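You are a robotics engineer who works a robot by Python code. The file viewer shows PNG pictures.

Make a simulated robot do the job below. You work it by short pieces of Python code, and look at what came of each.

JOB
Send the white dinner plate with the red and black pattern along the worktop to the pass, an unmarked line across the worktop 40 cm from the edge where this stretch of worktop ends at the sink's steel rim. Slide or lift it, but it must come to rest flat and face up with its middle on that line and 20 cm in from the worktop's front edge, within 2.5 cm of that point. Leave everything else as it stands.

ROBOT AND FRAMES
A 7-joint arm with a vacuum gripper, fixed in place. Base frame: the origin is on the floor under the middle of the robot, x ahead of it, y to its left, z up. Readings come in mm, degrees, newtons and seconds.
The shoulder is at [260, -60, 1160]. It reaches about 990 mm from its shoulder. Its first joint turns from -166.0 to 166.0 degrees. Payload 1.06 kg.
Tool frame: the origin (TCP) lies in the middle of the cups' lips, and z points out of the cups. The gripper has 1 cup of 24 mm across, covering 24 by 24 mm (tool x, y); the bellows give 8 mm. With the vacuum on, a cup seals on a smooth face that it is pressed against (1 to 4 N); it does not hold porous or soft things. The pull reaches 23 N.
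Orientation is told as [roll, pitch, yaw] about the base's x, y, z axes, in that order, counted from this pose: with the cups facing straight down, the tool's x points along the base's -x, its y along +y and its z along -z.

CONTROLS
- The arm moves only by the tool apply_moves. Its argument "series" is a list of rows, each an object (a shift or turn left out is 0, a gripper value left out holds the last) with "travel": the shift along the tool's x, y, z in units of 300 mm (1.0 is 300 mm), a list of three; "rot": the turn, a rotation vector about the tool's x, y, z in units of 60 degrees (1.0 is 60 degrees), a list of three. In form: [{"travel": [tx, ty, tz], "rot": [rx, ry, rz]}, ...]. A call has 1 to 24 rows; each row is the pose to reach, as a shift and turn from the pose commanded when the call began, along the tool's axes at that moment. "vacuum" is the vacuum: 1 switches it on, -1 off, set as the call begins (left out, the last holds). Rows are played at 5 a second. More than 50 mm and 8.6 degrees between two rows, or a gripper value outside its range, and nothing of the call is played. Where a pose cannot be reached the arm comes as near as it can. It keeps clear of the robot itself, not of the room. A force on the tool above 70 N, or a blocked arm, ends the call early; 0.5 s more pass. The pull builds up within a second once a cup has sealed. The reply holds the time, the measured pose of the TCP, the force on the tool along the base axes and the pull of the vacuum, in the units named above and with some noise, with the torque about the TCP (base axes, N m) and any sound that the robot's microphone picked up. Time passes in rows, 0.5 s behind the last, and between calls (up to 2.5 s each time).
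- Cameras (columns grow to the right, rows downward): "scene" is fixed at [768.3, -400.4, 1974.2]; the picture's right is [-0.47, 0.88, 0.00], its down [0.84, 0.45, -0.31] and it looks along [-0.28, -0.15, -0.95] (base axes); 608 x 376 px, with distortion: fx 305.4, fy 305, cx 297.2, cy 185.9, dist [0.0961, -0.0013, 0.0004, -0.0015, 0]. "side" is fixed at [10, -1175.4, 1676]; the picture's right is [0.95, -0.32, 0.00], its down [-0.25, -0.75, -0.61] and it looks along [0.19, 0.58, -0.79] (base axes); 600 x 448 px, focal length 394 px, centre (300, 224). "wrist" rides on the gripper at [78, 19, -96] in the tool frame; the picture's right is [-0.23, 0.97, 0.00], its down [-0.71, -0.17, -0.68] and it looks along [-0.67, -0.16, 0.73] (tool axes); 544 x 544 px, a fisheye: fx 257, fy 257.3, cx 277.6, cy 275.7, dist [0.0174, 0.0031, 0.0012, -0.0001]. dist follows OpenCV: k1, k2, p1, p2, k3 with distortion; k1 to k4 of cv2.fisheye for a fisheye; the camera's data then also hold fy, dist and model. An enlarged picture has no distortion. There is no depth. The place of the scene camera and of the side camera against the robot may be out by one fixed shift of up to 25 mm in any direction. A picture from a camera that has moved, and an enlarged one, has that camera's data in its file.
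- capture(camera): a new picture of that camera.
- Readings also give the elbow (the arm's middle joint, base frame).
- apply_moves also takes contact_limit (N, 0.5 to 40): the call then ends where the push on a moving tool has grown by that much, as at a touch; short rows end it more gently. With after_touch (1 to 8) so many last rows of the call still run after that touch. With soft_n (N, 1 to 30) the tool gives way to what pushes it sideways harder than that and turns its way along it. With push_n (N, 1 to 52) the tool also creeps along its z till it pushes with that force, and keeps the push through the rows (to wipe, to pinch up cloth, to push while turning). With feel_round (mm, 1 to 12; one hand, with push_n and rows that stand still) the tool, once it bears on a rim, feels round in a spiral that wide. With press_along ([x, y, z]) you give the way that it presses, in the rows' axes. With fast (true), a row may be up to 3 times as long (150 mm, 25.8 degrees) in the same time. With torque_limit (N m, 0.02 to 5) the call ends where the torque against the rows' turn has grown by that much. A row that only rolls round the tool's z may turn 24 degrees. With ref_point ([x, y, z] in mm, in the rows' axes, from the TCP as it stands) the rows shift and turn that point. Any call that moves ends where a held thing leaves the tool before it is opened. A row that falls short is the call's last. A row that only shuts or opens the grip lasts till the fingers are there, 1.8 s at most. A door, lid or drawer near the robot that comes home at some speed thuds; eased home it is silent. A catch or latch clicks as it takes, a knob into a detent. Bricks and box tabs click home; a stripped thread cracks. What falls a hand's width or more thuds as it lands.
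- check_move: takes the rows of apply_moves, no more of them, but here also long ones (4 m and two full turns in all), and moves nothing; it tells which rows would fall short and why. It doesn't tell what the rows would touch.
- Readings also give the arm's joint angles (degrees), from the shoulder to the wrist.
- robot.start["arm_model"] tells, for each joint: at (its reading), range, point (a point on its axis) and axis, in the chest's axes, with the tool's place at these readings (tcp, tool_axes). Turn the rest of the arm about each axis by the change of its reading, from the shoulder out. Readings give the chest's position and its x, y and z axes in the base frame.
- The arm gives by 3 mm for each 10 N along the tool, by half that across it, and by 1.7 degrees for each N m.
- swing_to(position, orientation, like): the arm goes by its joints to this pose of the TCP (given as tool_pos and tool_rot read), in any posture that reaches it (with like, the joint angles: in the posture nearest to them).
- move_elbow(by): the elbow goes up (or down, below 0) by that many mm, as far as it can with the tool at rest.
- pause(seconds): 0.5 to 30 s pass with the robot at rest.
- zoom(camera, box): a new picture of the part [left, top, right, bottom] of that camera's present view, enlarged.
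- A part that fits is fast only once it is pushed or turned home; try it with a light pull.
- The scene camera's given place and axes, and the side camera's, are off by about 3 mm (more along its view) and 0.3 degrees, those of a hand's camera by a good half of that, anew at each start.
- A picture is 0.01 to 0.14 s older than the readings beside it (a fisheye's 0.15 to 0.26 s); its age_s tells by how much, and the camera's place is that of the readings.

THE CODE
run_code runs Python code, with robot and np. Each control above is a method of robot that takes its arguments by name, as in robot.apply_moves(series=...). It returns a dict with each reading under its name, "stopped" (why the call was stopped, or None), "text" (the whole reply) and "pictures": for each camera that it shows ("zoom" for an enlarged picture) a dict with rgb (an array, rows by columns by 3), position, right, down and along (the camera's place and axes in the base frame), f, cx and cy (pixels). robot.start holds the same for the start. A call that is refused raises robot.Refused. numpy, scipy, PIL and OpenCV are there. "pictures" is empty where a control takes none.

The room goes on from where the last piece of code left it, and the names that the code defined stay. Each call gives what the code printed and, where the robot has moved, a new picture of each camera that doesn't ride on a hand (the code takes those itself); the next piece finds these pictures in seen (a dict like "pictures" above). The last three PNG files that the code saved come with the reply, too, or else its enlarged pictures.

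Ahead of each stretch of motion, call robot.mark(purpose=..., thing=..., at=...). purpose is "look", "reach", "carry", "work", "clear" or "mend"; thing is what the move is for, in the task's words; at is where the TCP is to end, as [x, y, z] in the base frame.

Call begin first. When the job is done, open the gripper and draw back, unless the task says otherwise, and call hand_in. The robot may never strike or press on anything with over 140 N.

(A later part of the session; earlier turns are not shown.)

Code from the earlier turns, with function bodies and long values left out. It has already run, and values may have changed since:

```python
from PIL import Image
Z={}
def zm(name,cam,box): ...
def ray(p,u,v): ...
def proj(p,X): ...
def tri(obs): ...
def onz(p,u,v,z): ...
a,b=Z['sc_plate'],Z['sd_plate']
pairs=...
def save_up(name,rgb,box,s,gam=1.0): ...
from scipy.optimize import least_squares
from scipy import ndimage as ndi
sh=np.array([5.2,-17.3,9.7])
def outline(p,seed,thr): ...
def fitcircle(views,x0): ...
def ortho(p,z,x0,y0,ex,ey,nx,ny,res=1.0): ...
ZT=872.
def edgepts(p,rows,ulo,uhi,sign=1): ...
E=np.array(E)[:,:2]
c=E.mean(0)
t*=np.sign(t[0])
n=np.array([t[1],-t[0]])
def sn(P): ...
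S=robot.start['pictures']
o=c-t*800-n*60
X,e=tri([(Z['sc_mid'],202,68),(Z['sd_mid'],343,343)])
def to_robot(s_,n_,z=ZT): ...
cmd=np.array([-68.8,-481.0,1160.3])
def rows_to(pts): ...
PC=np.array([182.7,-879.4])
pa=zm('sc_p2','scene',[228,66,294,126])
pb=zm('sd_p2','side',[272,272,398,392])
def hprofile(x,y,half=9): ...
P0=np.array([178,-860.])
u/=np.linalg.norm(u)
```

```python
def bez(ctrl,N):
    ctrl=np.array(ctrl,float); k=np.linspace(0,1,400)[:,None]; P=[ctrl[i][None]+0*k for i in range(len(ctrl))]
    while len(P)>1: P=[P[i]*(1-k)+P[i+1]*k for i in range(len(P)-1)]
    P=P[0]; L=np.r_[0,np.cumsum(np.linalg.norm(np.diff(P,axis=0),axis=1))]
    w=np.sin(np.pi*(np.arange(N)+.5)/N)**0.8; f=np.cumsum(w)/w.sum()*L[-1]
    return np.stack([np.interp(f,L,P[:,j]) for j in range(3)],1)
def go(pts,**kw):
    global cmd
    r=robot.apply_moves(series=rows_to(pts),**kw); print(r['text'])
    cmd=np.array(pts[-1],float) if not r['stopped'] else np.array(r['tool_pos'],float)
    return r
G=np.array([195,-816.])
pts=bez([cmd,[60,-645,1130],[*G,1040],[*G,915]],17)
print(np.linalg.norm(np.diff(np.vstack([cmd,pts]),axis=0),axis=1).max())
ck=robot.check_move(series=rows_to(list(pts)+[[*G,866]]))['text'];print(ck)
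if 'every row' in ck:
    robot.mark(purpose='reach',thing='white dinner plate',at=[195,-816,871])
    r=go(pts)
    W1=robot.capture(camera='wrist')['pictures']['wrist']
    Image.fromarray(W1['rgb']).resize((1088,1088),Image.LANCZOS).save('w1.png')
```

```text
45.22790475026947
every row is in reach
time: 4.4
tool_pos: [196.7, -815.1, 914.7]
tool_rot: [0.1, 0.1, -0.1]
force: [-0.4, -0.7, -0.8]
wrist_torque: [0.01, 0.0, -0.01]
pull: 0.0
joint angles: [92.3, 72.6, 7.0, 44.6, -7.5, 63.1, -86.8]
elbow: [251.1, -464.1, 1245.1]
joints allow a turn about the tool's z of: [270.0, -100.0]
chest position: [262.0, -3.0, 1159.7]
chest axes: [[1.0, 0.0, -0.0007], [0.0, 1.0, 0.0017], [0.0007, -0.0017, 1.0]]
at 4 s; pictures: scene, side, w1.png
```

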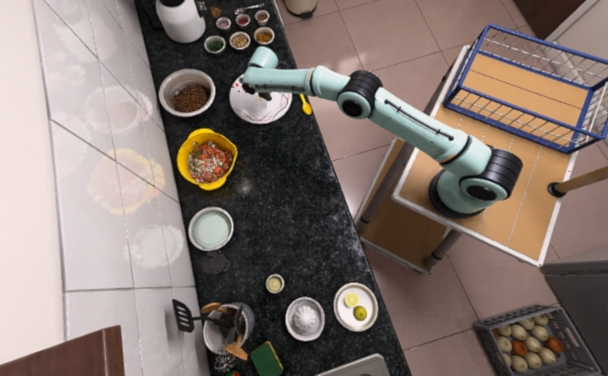

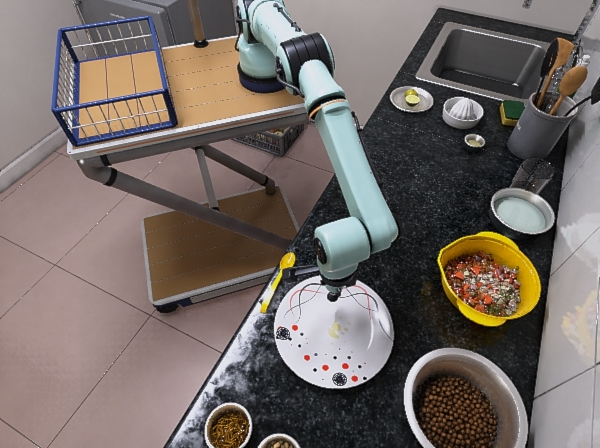

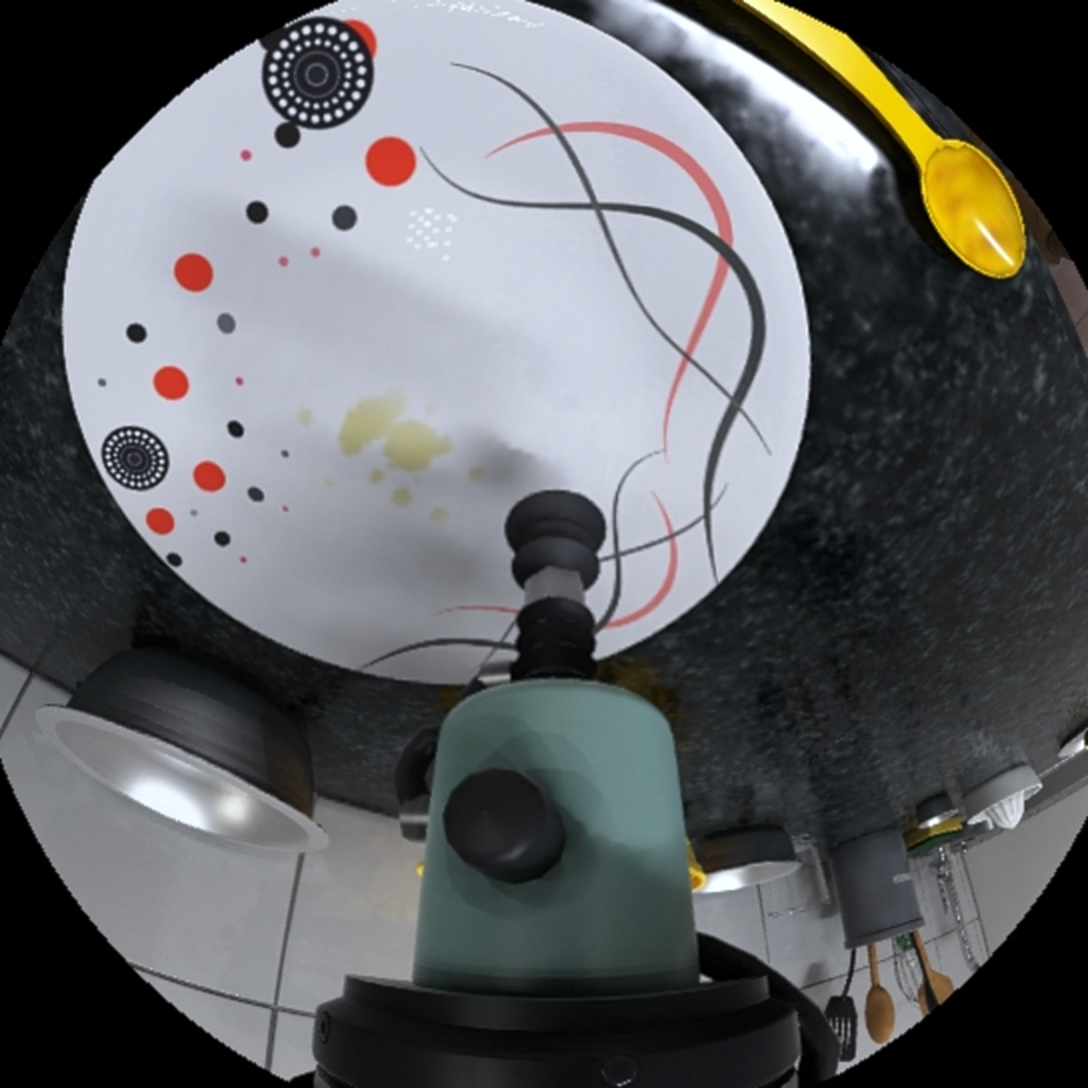

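```python
w1={'rosA':(317,74),'rosB':(135,458),'r1':(390.5,161),'r2':(193.5,272),'r3':(171,382.5),'r4':(209,476),'r5':(160,521)}
XF={k:tri([(a,*pairs[k][0]),(b,*pairs[k][1])])[0] for k in w1}
def res(s):
    return np.concatenate([proj(W1,XF[k]-s)-(np.array(w1[k])/2-.25) for k in w1])
f=least_squares(res,sh); print('shift',f.x,f.fun)
sh1=f.x
print('plate centre',np.array([*PC,881])-sh1,'tool',r['tool_pos'])
```

```text
shift [ -0.  -15.4  13.4] [-1.5 -0.4 -0.3  0.2  0.9 -0.2 -0.4  0.4  0.2  0.6  0.8 -0.3  1.  -0.8]
plate centre [ 182.7 -864.   867.6] tool [196.7, -815.1, 914.7]
at 4 s; pictures: none, as the robot has not moved
```

```python
G=np.array([195,-819.])
robot.mark(purpose='reach',thing='white dinner plate',at=[196,-818,867])
pts=[[195,-817.5,900],[*G,885],[*G,877],[*G,873],[*G,870],[*G,867],[*G,864],[*G,861]]
rw=rows_to(pts); rw[0]['vacuum']=1
try:
    r=robot.apply_moves(series=rows_to(pts),vacuum=1,contact_limit=3)
except (robot.Refused,TypeError) as ex:
    print('refused',ex); r=robot.apply_moves(series=rw,contact_limit=3)
print(r['text'])
W2=robot.capture(camera='wrist')['pictures']['wrist']
Image.fromarray(W2['rgb']).resize((1088,1088),Image.LANCZOS).save('w2.png')
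```

```text
time: 7.6
tool_pos: [194.2, -817.8, 864.5]
tool_rot: [0.1, 0.1, -0.1]
force: [0.9, 1.3, 0.5]
wrist_torque: [-0.02, -0.02, -0.01]
pull: 23.2
joint angles: [92.3, 78.3, 7.5, 40.5, -8.5, 61.5, -86.7]
elbow: [247.5, -473.0, 1206.7]
joints allow a turn about the tool's z of: [270.0, -100.0]
chest position: [260.1, -1.2, 1160.3]
chest axes: [[1.0, 0.0, -0.0006], [0.0, 1.0, 0.0008], [0.0006, -0.0008, 1.0]]
stopped in row 8: the force on the tool changed by as much as was asked; the commanded pose now lies on the row's line, as far along as the tool got
at 8 s; pictures: scene, side, w2.png
```

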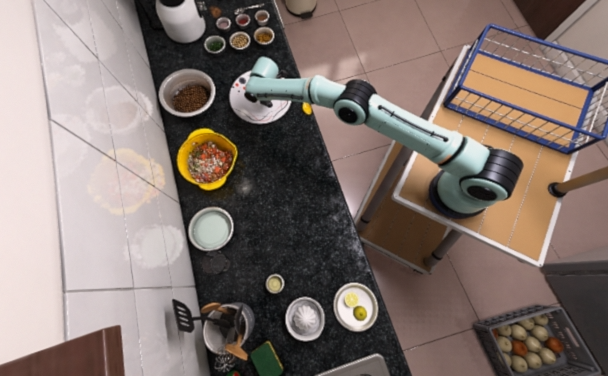

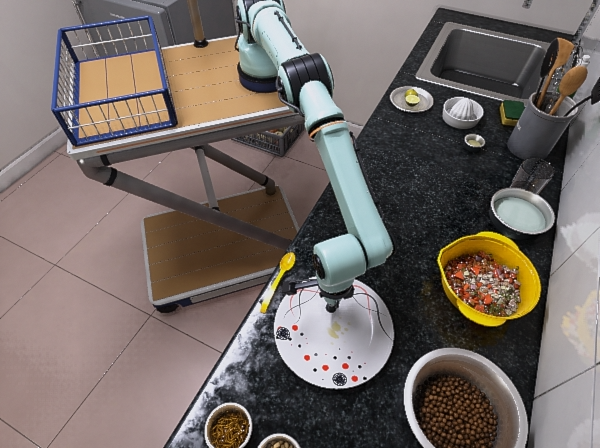

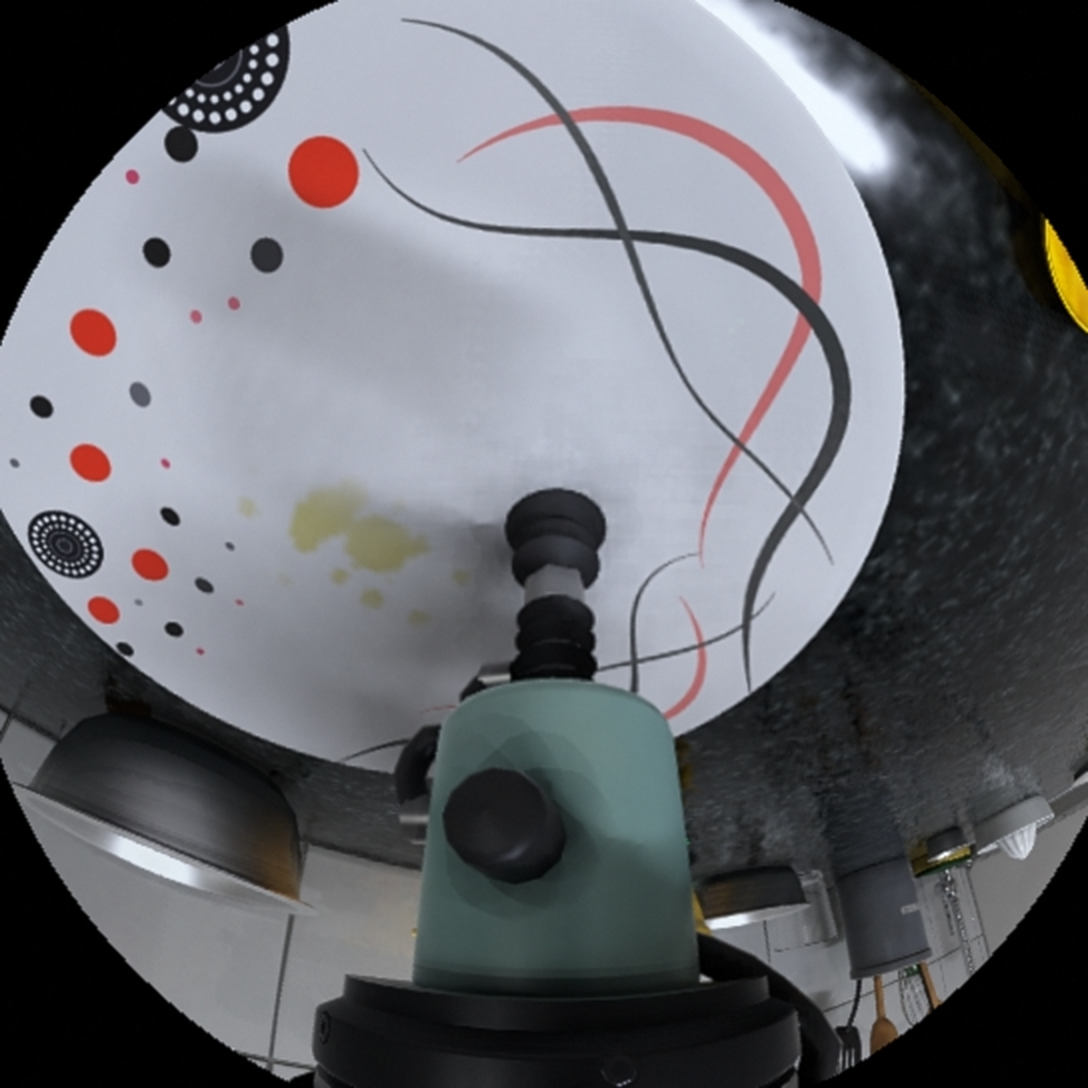

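```python
cmd=np.array([195,-819,864.3])
d=(26.5+582.8)*t+(199.5-186.5)*n
end=cmd+np.array([d[0],d[1],0.7]); print(end)
pts=bez([cmd,end],24)
ck=robot.check_move(series=rows_to(pts))['text'];print(ck)
if 'every row' in ck:
    robot.mark(purpose='carry',thing='white dinner plate',at=[float(round(x)) for x in end])
    r=go(pts)
    W3=robot.capture(camera='wrist')['pictures']['wrist']
    Image.fromarray(W3['rgb']).resize((1088,1088),Image.LANCZOS).save('w3.png')
    zm('sc_e','scene',[235,185,395,325]); zm('sd_e','side',[340,100,500,230])
```

```text
[ 634.9 -397.2  865. ]
every row is in reach
time: 13.2
tool_pos: [633.7, -397.6, 867.1]
tool_rot: [0.1, 0.1, -0.1]
force: [0.1, -1.0, -0.2]
wrist_torque: [-0.02, -0.04, -0.01]
pull: 23.2
joint angles: [30.6, 50.3, -4.7, 109.3, 10.3, 20.9, -43.3]
elbow: [553.8, -234.5, 1393.3]
joints allow a turn about the tool's z of: [260.0, -200.0]
chest position: [260.4, -0.7, 1160.2]
chest axes: [[1.0, 0.0001, -0.0009], [-0.0001, 1.0, 0.0005], [0.0009, -0.0005, 1.0]]
sc_e {'position': array([ 768.3, -400.4, 1974.2]), 'right': array([-0.5,  0.9,  0. ]), 'down': array([ 0.8,  0.4, -0.3]), 'along': array([-0.3, -0.1, -1. ]), 'f': 838.5, 'cx': 255.7, 'cy': 2.5, 'age_s': 0.054, 'rgb': (378, 608, 3)}
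sd_e {'position': array([   10. , -1175.4,  1676. ]), 'right': array([ 0.9, -0.3,  0. ]), 'down': array([-0.3, -0.7, -0.6]), 'along': array([ 0.2,  0.6, -0.8]), 'f': 1358.1, 'cx': -113.5, 'cy': 427.3, 'age_s': 0.091, 'rgb': (448, 600, 3)}
at 13 s; pictures: scene, side, w3.png, sc_e.png, sd_e.png
```

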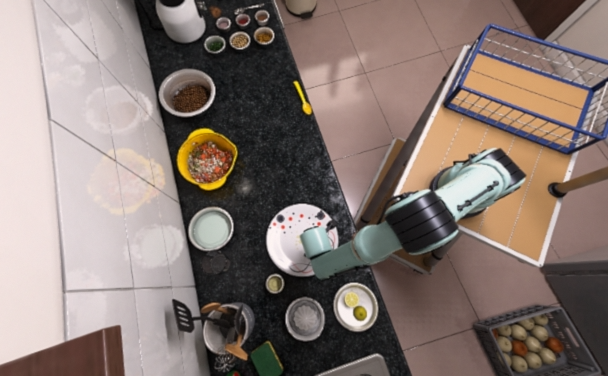

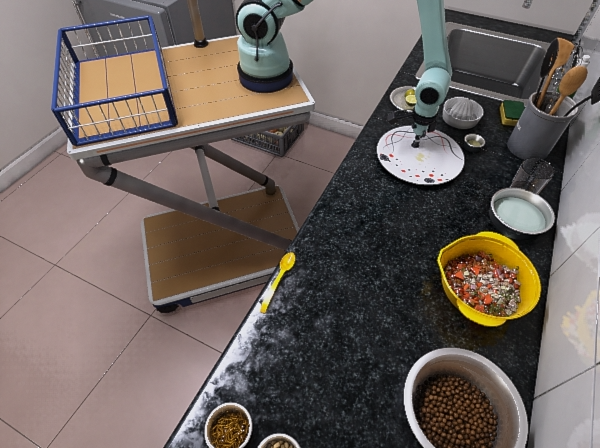

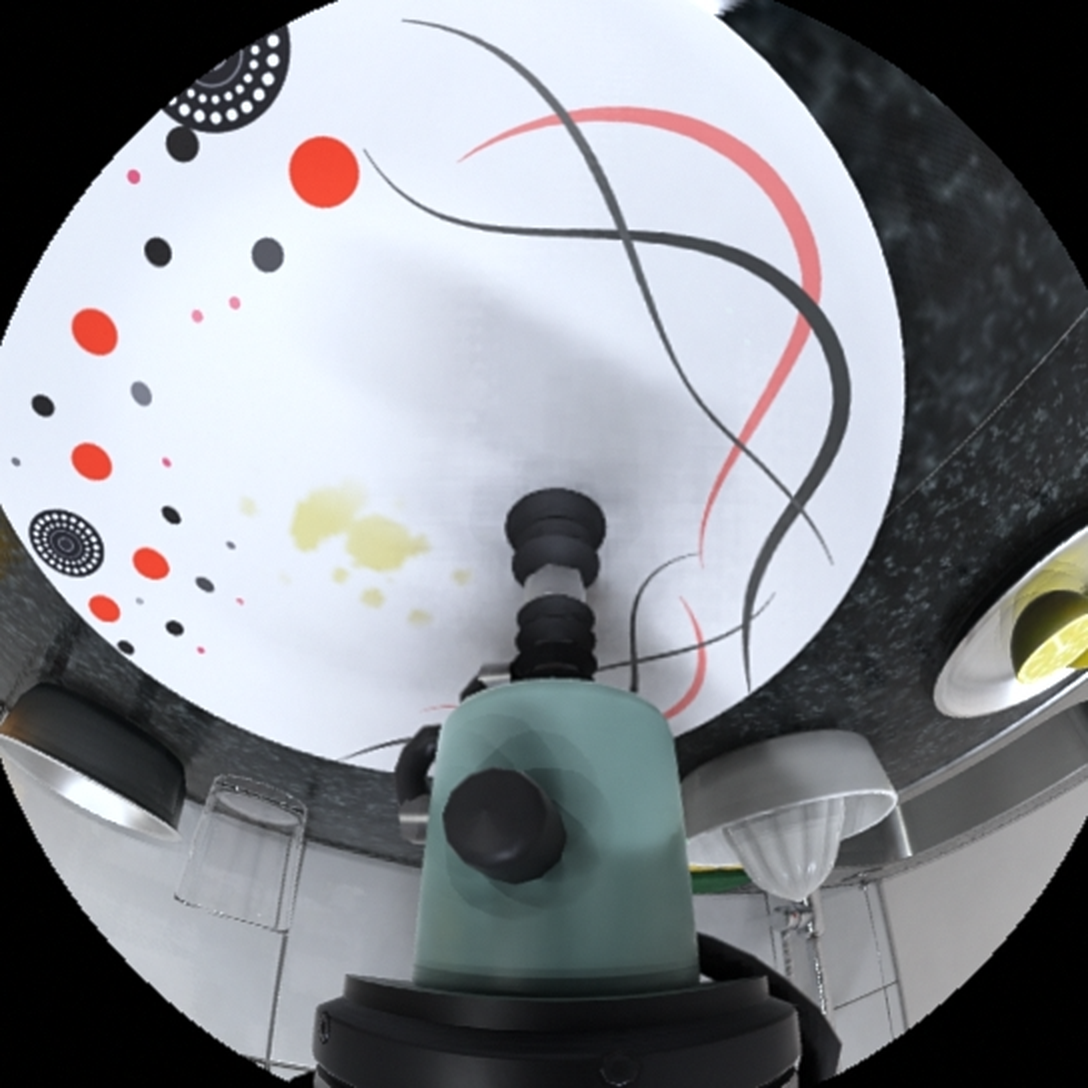

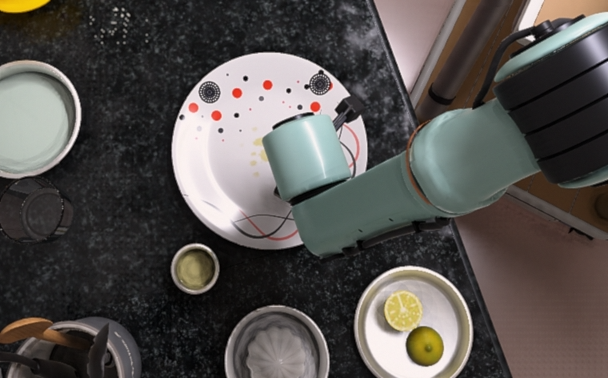

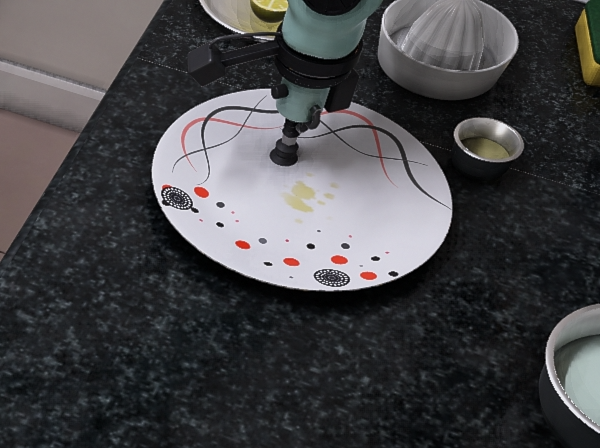

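```python
A,B=Z['sc_e'],Z['sd_e']
pe={'rosA':((320,84),(177,198)),'rosB':((209.5,91.5),(331.5,277.5)),'r1':((315,106.5),(201.5,192)),'r2':((267.5,85.5),(242.5,244.5)),'r3':((237.5,93),(291,262)),'r4':((216.5,115.5),(339,260)),'r5':((193,107.5),(368,275.5))}
D=[]
for k,(p,q) in pe.items():
    X,e=tri([(A,*p),(B,*q)]); D.append(X-XF[k]); print(k,X-XF[k],e)
m=sn(PC+np.mean(D,0)[:2]); print('from rim',425.3-m[0],'from front',m[1]+.5)
```

```text
rosA [436.2 419.9  -5.7] [0.9, 0.9]
rosB [436.1 419.   -4.7] [0.5, 0.5]
r1 [436.3 419.3  -3.7] [0.8, 0.8]
r2 [436.7 420.1  -5.8] [0.4, 0.4]
r3 [436.1 420.   -5.7] [0.7, 0.7]
r4 [436.6 419.6  -4.8] [0.5, 0.5]
r5 [436.6 418.8  -4.5] [0.0, 0.0]
from rim 402.85332843220516 from front 199.04851279758427
at 13 s; pictures: none, as the robot has not moved
```

```python
back=cmd+np.array([-50,40,185.])
pts=bez([cmd,cmd+[0,0,120],back],8)
ck=robot.check_move(series=rows_to(pts))['text'];print(ck)
robot.mark(purpose='clear',thing='white dinner plate',at=[float(round(x)) for x in back])
r=go([cmd.copy()],vacuum=-1)
if r['pull']<1 and 'every row' in ck:
    r=go(pts)
    W4=robot.capture(camera='wrist')['pictures']['wrist']
    Image.fromarray(W4['rgb']).resize((1088,1088),Image.LANCZOS).save('w4.png')
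    zm('sc_f','scene',[235,185,395,325]); zm('sd_f','side',[340,100,500,230])
```

```text
every row is in reach
time: 14.0
tool_pos: [633.8, -398.0, 867.3]
tool_rot: [0.1, 0.2, 0.1]
force: [0.3, 0.0, -0.2]
mean force: [-0.15, -0.12, -0.62]
wrist_torque: [0.01, -0.01, -0.02]
pull: 0.0
joint angles: [30.6, 50.2, -4.8, 109.3, 10.3, 21.0, -43.3]
elbow: [555.7, -236.9, 1392.9]
joints allow a turn about the tool's z of: [260.0, -200.0]
chest position: [261.9, -0.2, 1159.3]
chest axes: [[1.0, 0.0, -0.0011], [0.0, 1.0, 0.0009], [0.0011, -0.0009, 1.0]]
time: 16.0
tool_pos: [583.8, -358.4, 1050.6]
tool_rot: [0.1, 0.1, 0.1]
force: [-0.9, -0.5, -0.6]
wrist_torque: [-0.01, -0.03, 0.05]
pull: 0.0
joint angles: [24.0, 23.4, -11.7, 121.5, 7.9, 35.9, -41.2]
elbow: [440.4, -150.3, 1524.3]
joints allow a turn about the tool's z of: [260.0, -200.0]
chest position: [261.8, 0.0, 1159.3]
chest axes: [[1.0, 0.0, -0.001], [0.0, 1.0, 0.0007], [0.001, -0.0007, 1.0]]
sc_f {'position': array([ 768.3, -400.4, 1974.2]), 'right': array([-0.5,  0.9,  0. ]), 'down': array([ 0.8,  0.4, -0.3]), 'along': array([-0.3, -0.1, -1. ]), 'f': 838.5, 'cx': 255.7, 'cy': 2.5, 'age_s': 0.062, 'rgb': (378, 608, 3)}
sd_f {'position': array([   10. , -1175.4,  1676. ]), 'right': array([ 0.9, -0.3,  0. ]), 'down': array([-0.3, -0.7, -0.6]), 'along': array([ 0.2,  0.6, -0.8]), 'f': 1358.1, 'cx': -113.5, 'cy': 427.3, 'age_s': 0.1, 'rgb': (448, 600, 3)}
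at 16 s; pictures: scene, side, w4.png, sc_f.png, sd_f.png
```

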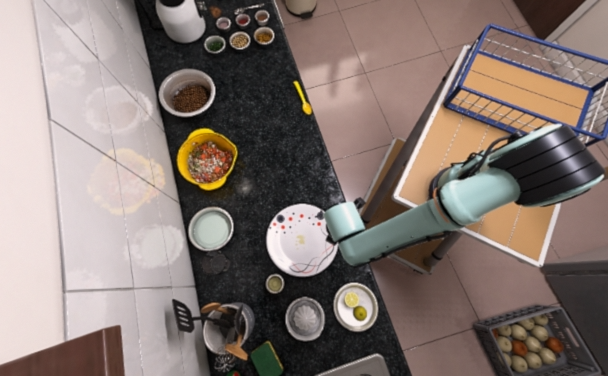

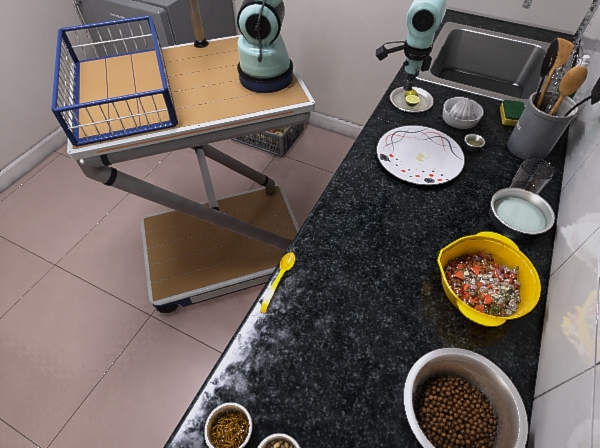

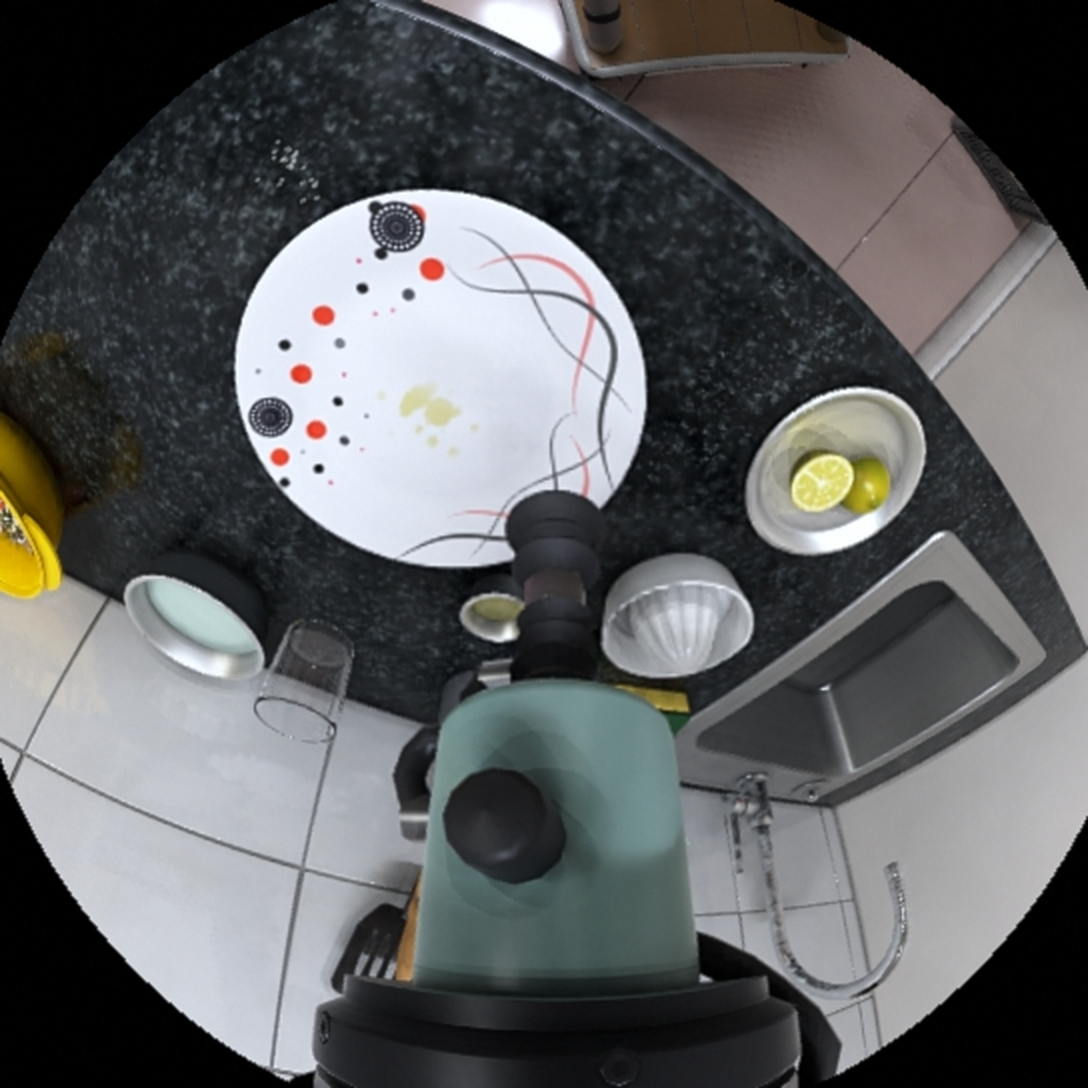

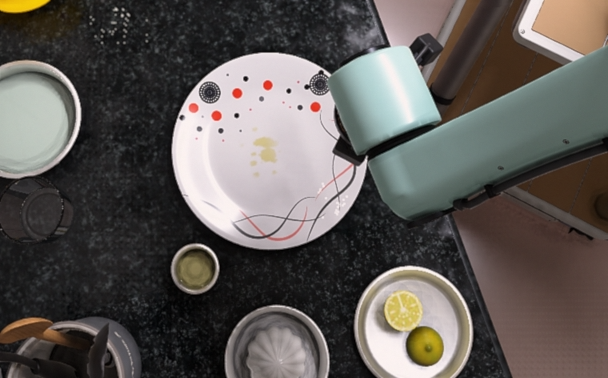

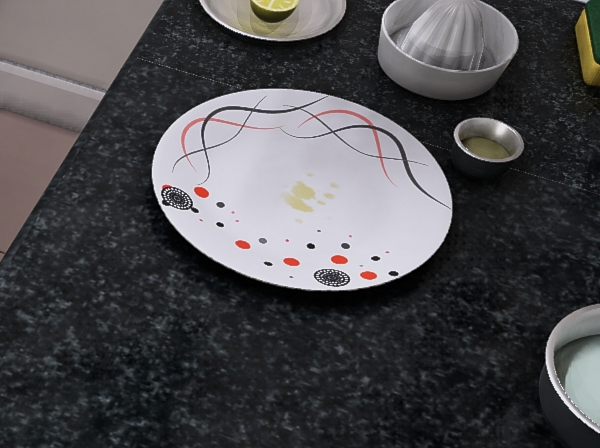

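```python
w4={'rosA':(397,227),'rosB':(270,417),'r1':(432,269),'r2':(323,315.5),'r3':(301.5,374),'r4':(316.5,429.5),'r5':(280,457)}
f=least_squares(lambda s:np.concatenate([proj(W4,XF[k]+s)-(np.array(w4[k])/2-.25) for k in w4]),[440,435,-12])
pc=PC+f.x[:2]; zt=881+f.x[2]-4.5; print(pc,zt,f.fun)
print('to rim',[round(float((onz(W4,u/2,v/2,zt)[:2]-pc)@t)) for u,v in [(925,543),(850,609),(780,665),(720,707)]])
print('to front',[round(float((pc-onz(W4,u/2,v/2,zt-4)[:2])@n)) for u,v in [(500,41),(626,102),(840,273),(935,381)]])
now=robot.capture(camera='side')['pictures']['side']['rgb']
Image.fromarray(np.hstack([S['side']['rgb'],now,(np.abs(now.astype(int)-S['side']['rgb']).clip(0,127)*2).astype(np.uint8)])).save('cmp.png')
```

```text
[ 621.4 -442.2] 864.9888904764421 [-0.5  0.1 -0.1  0.2  0.5 -0.3  0.   0.1 -0.2  0.2  0.1 -0.1  0.3 -0.3]
to rim [403, 409, 415, 417]
to front [195, 199, 200, 200]
at 16 s; pictures: cmp.png
```

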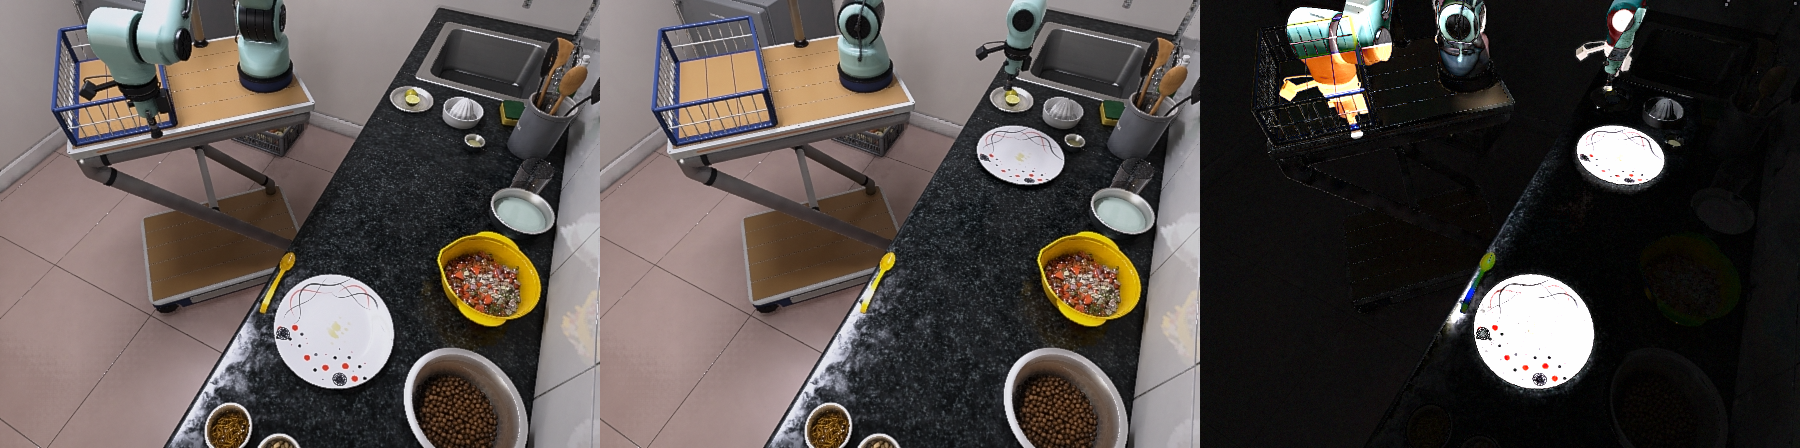

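Request:
hand_in()

```text
Handed in.
```

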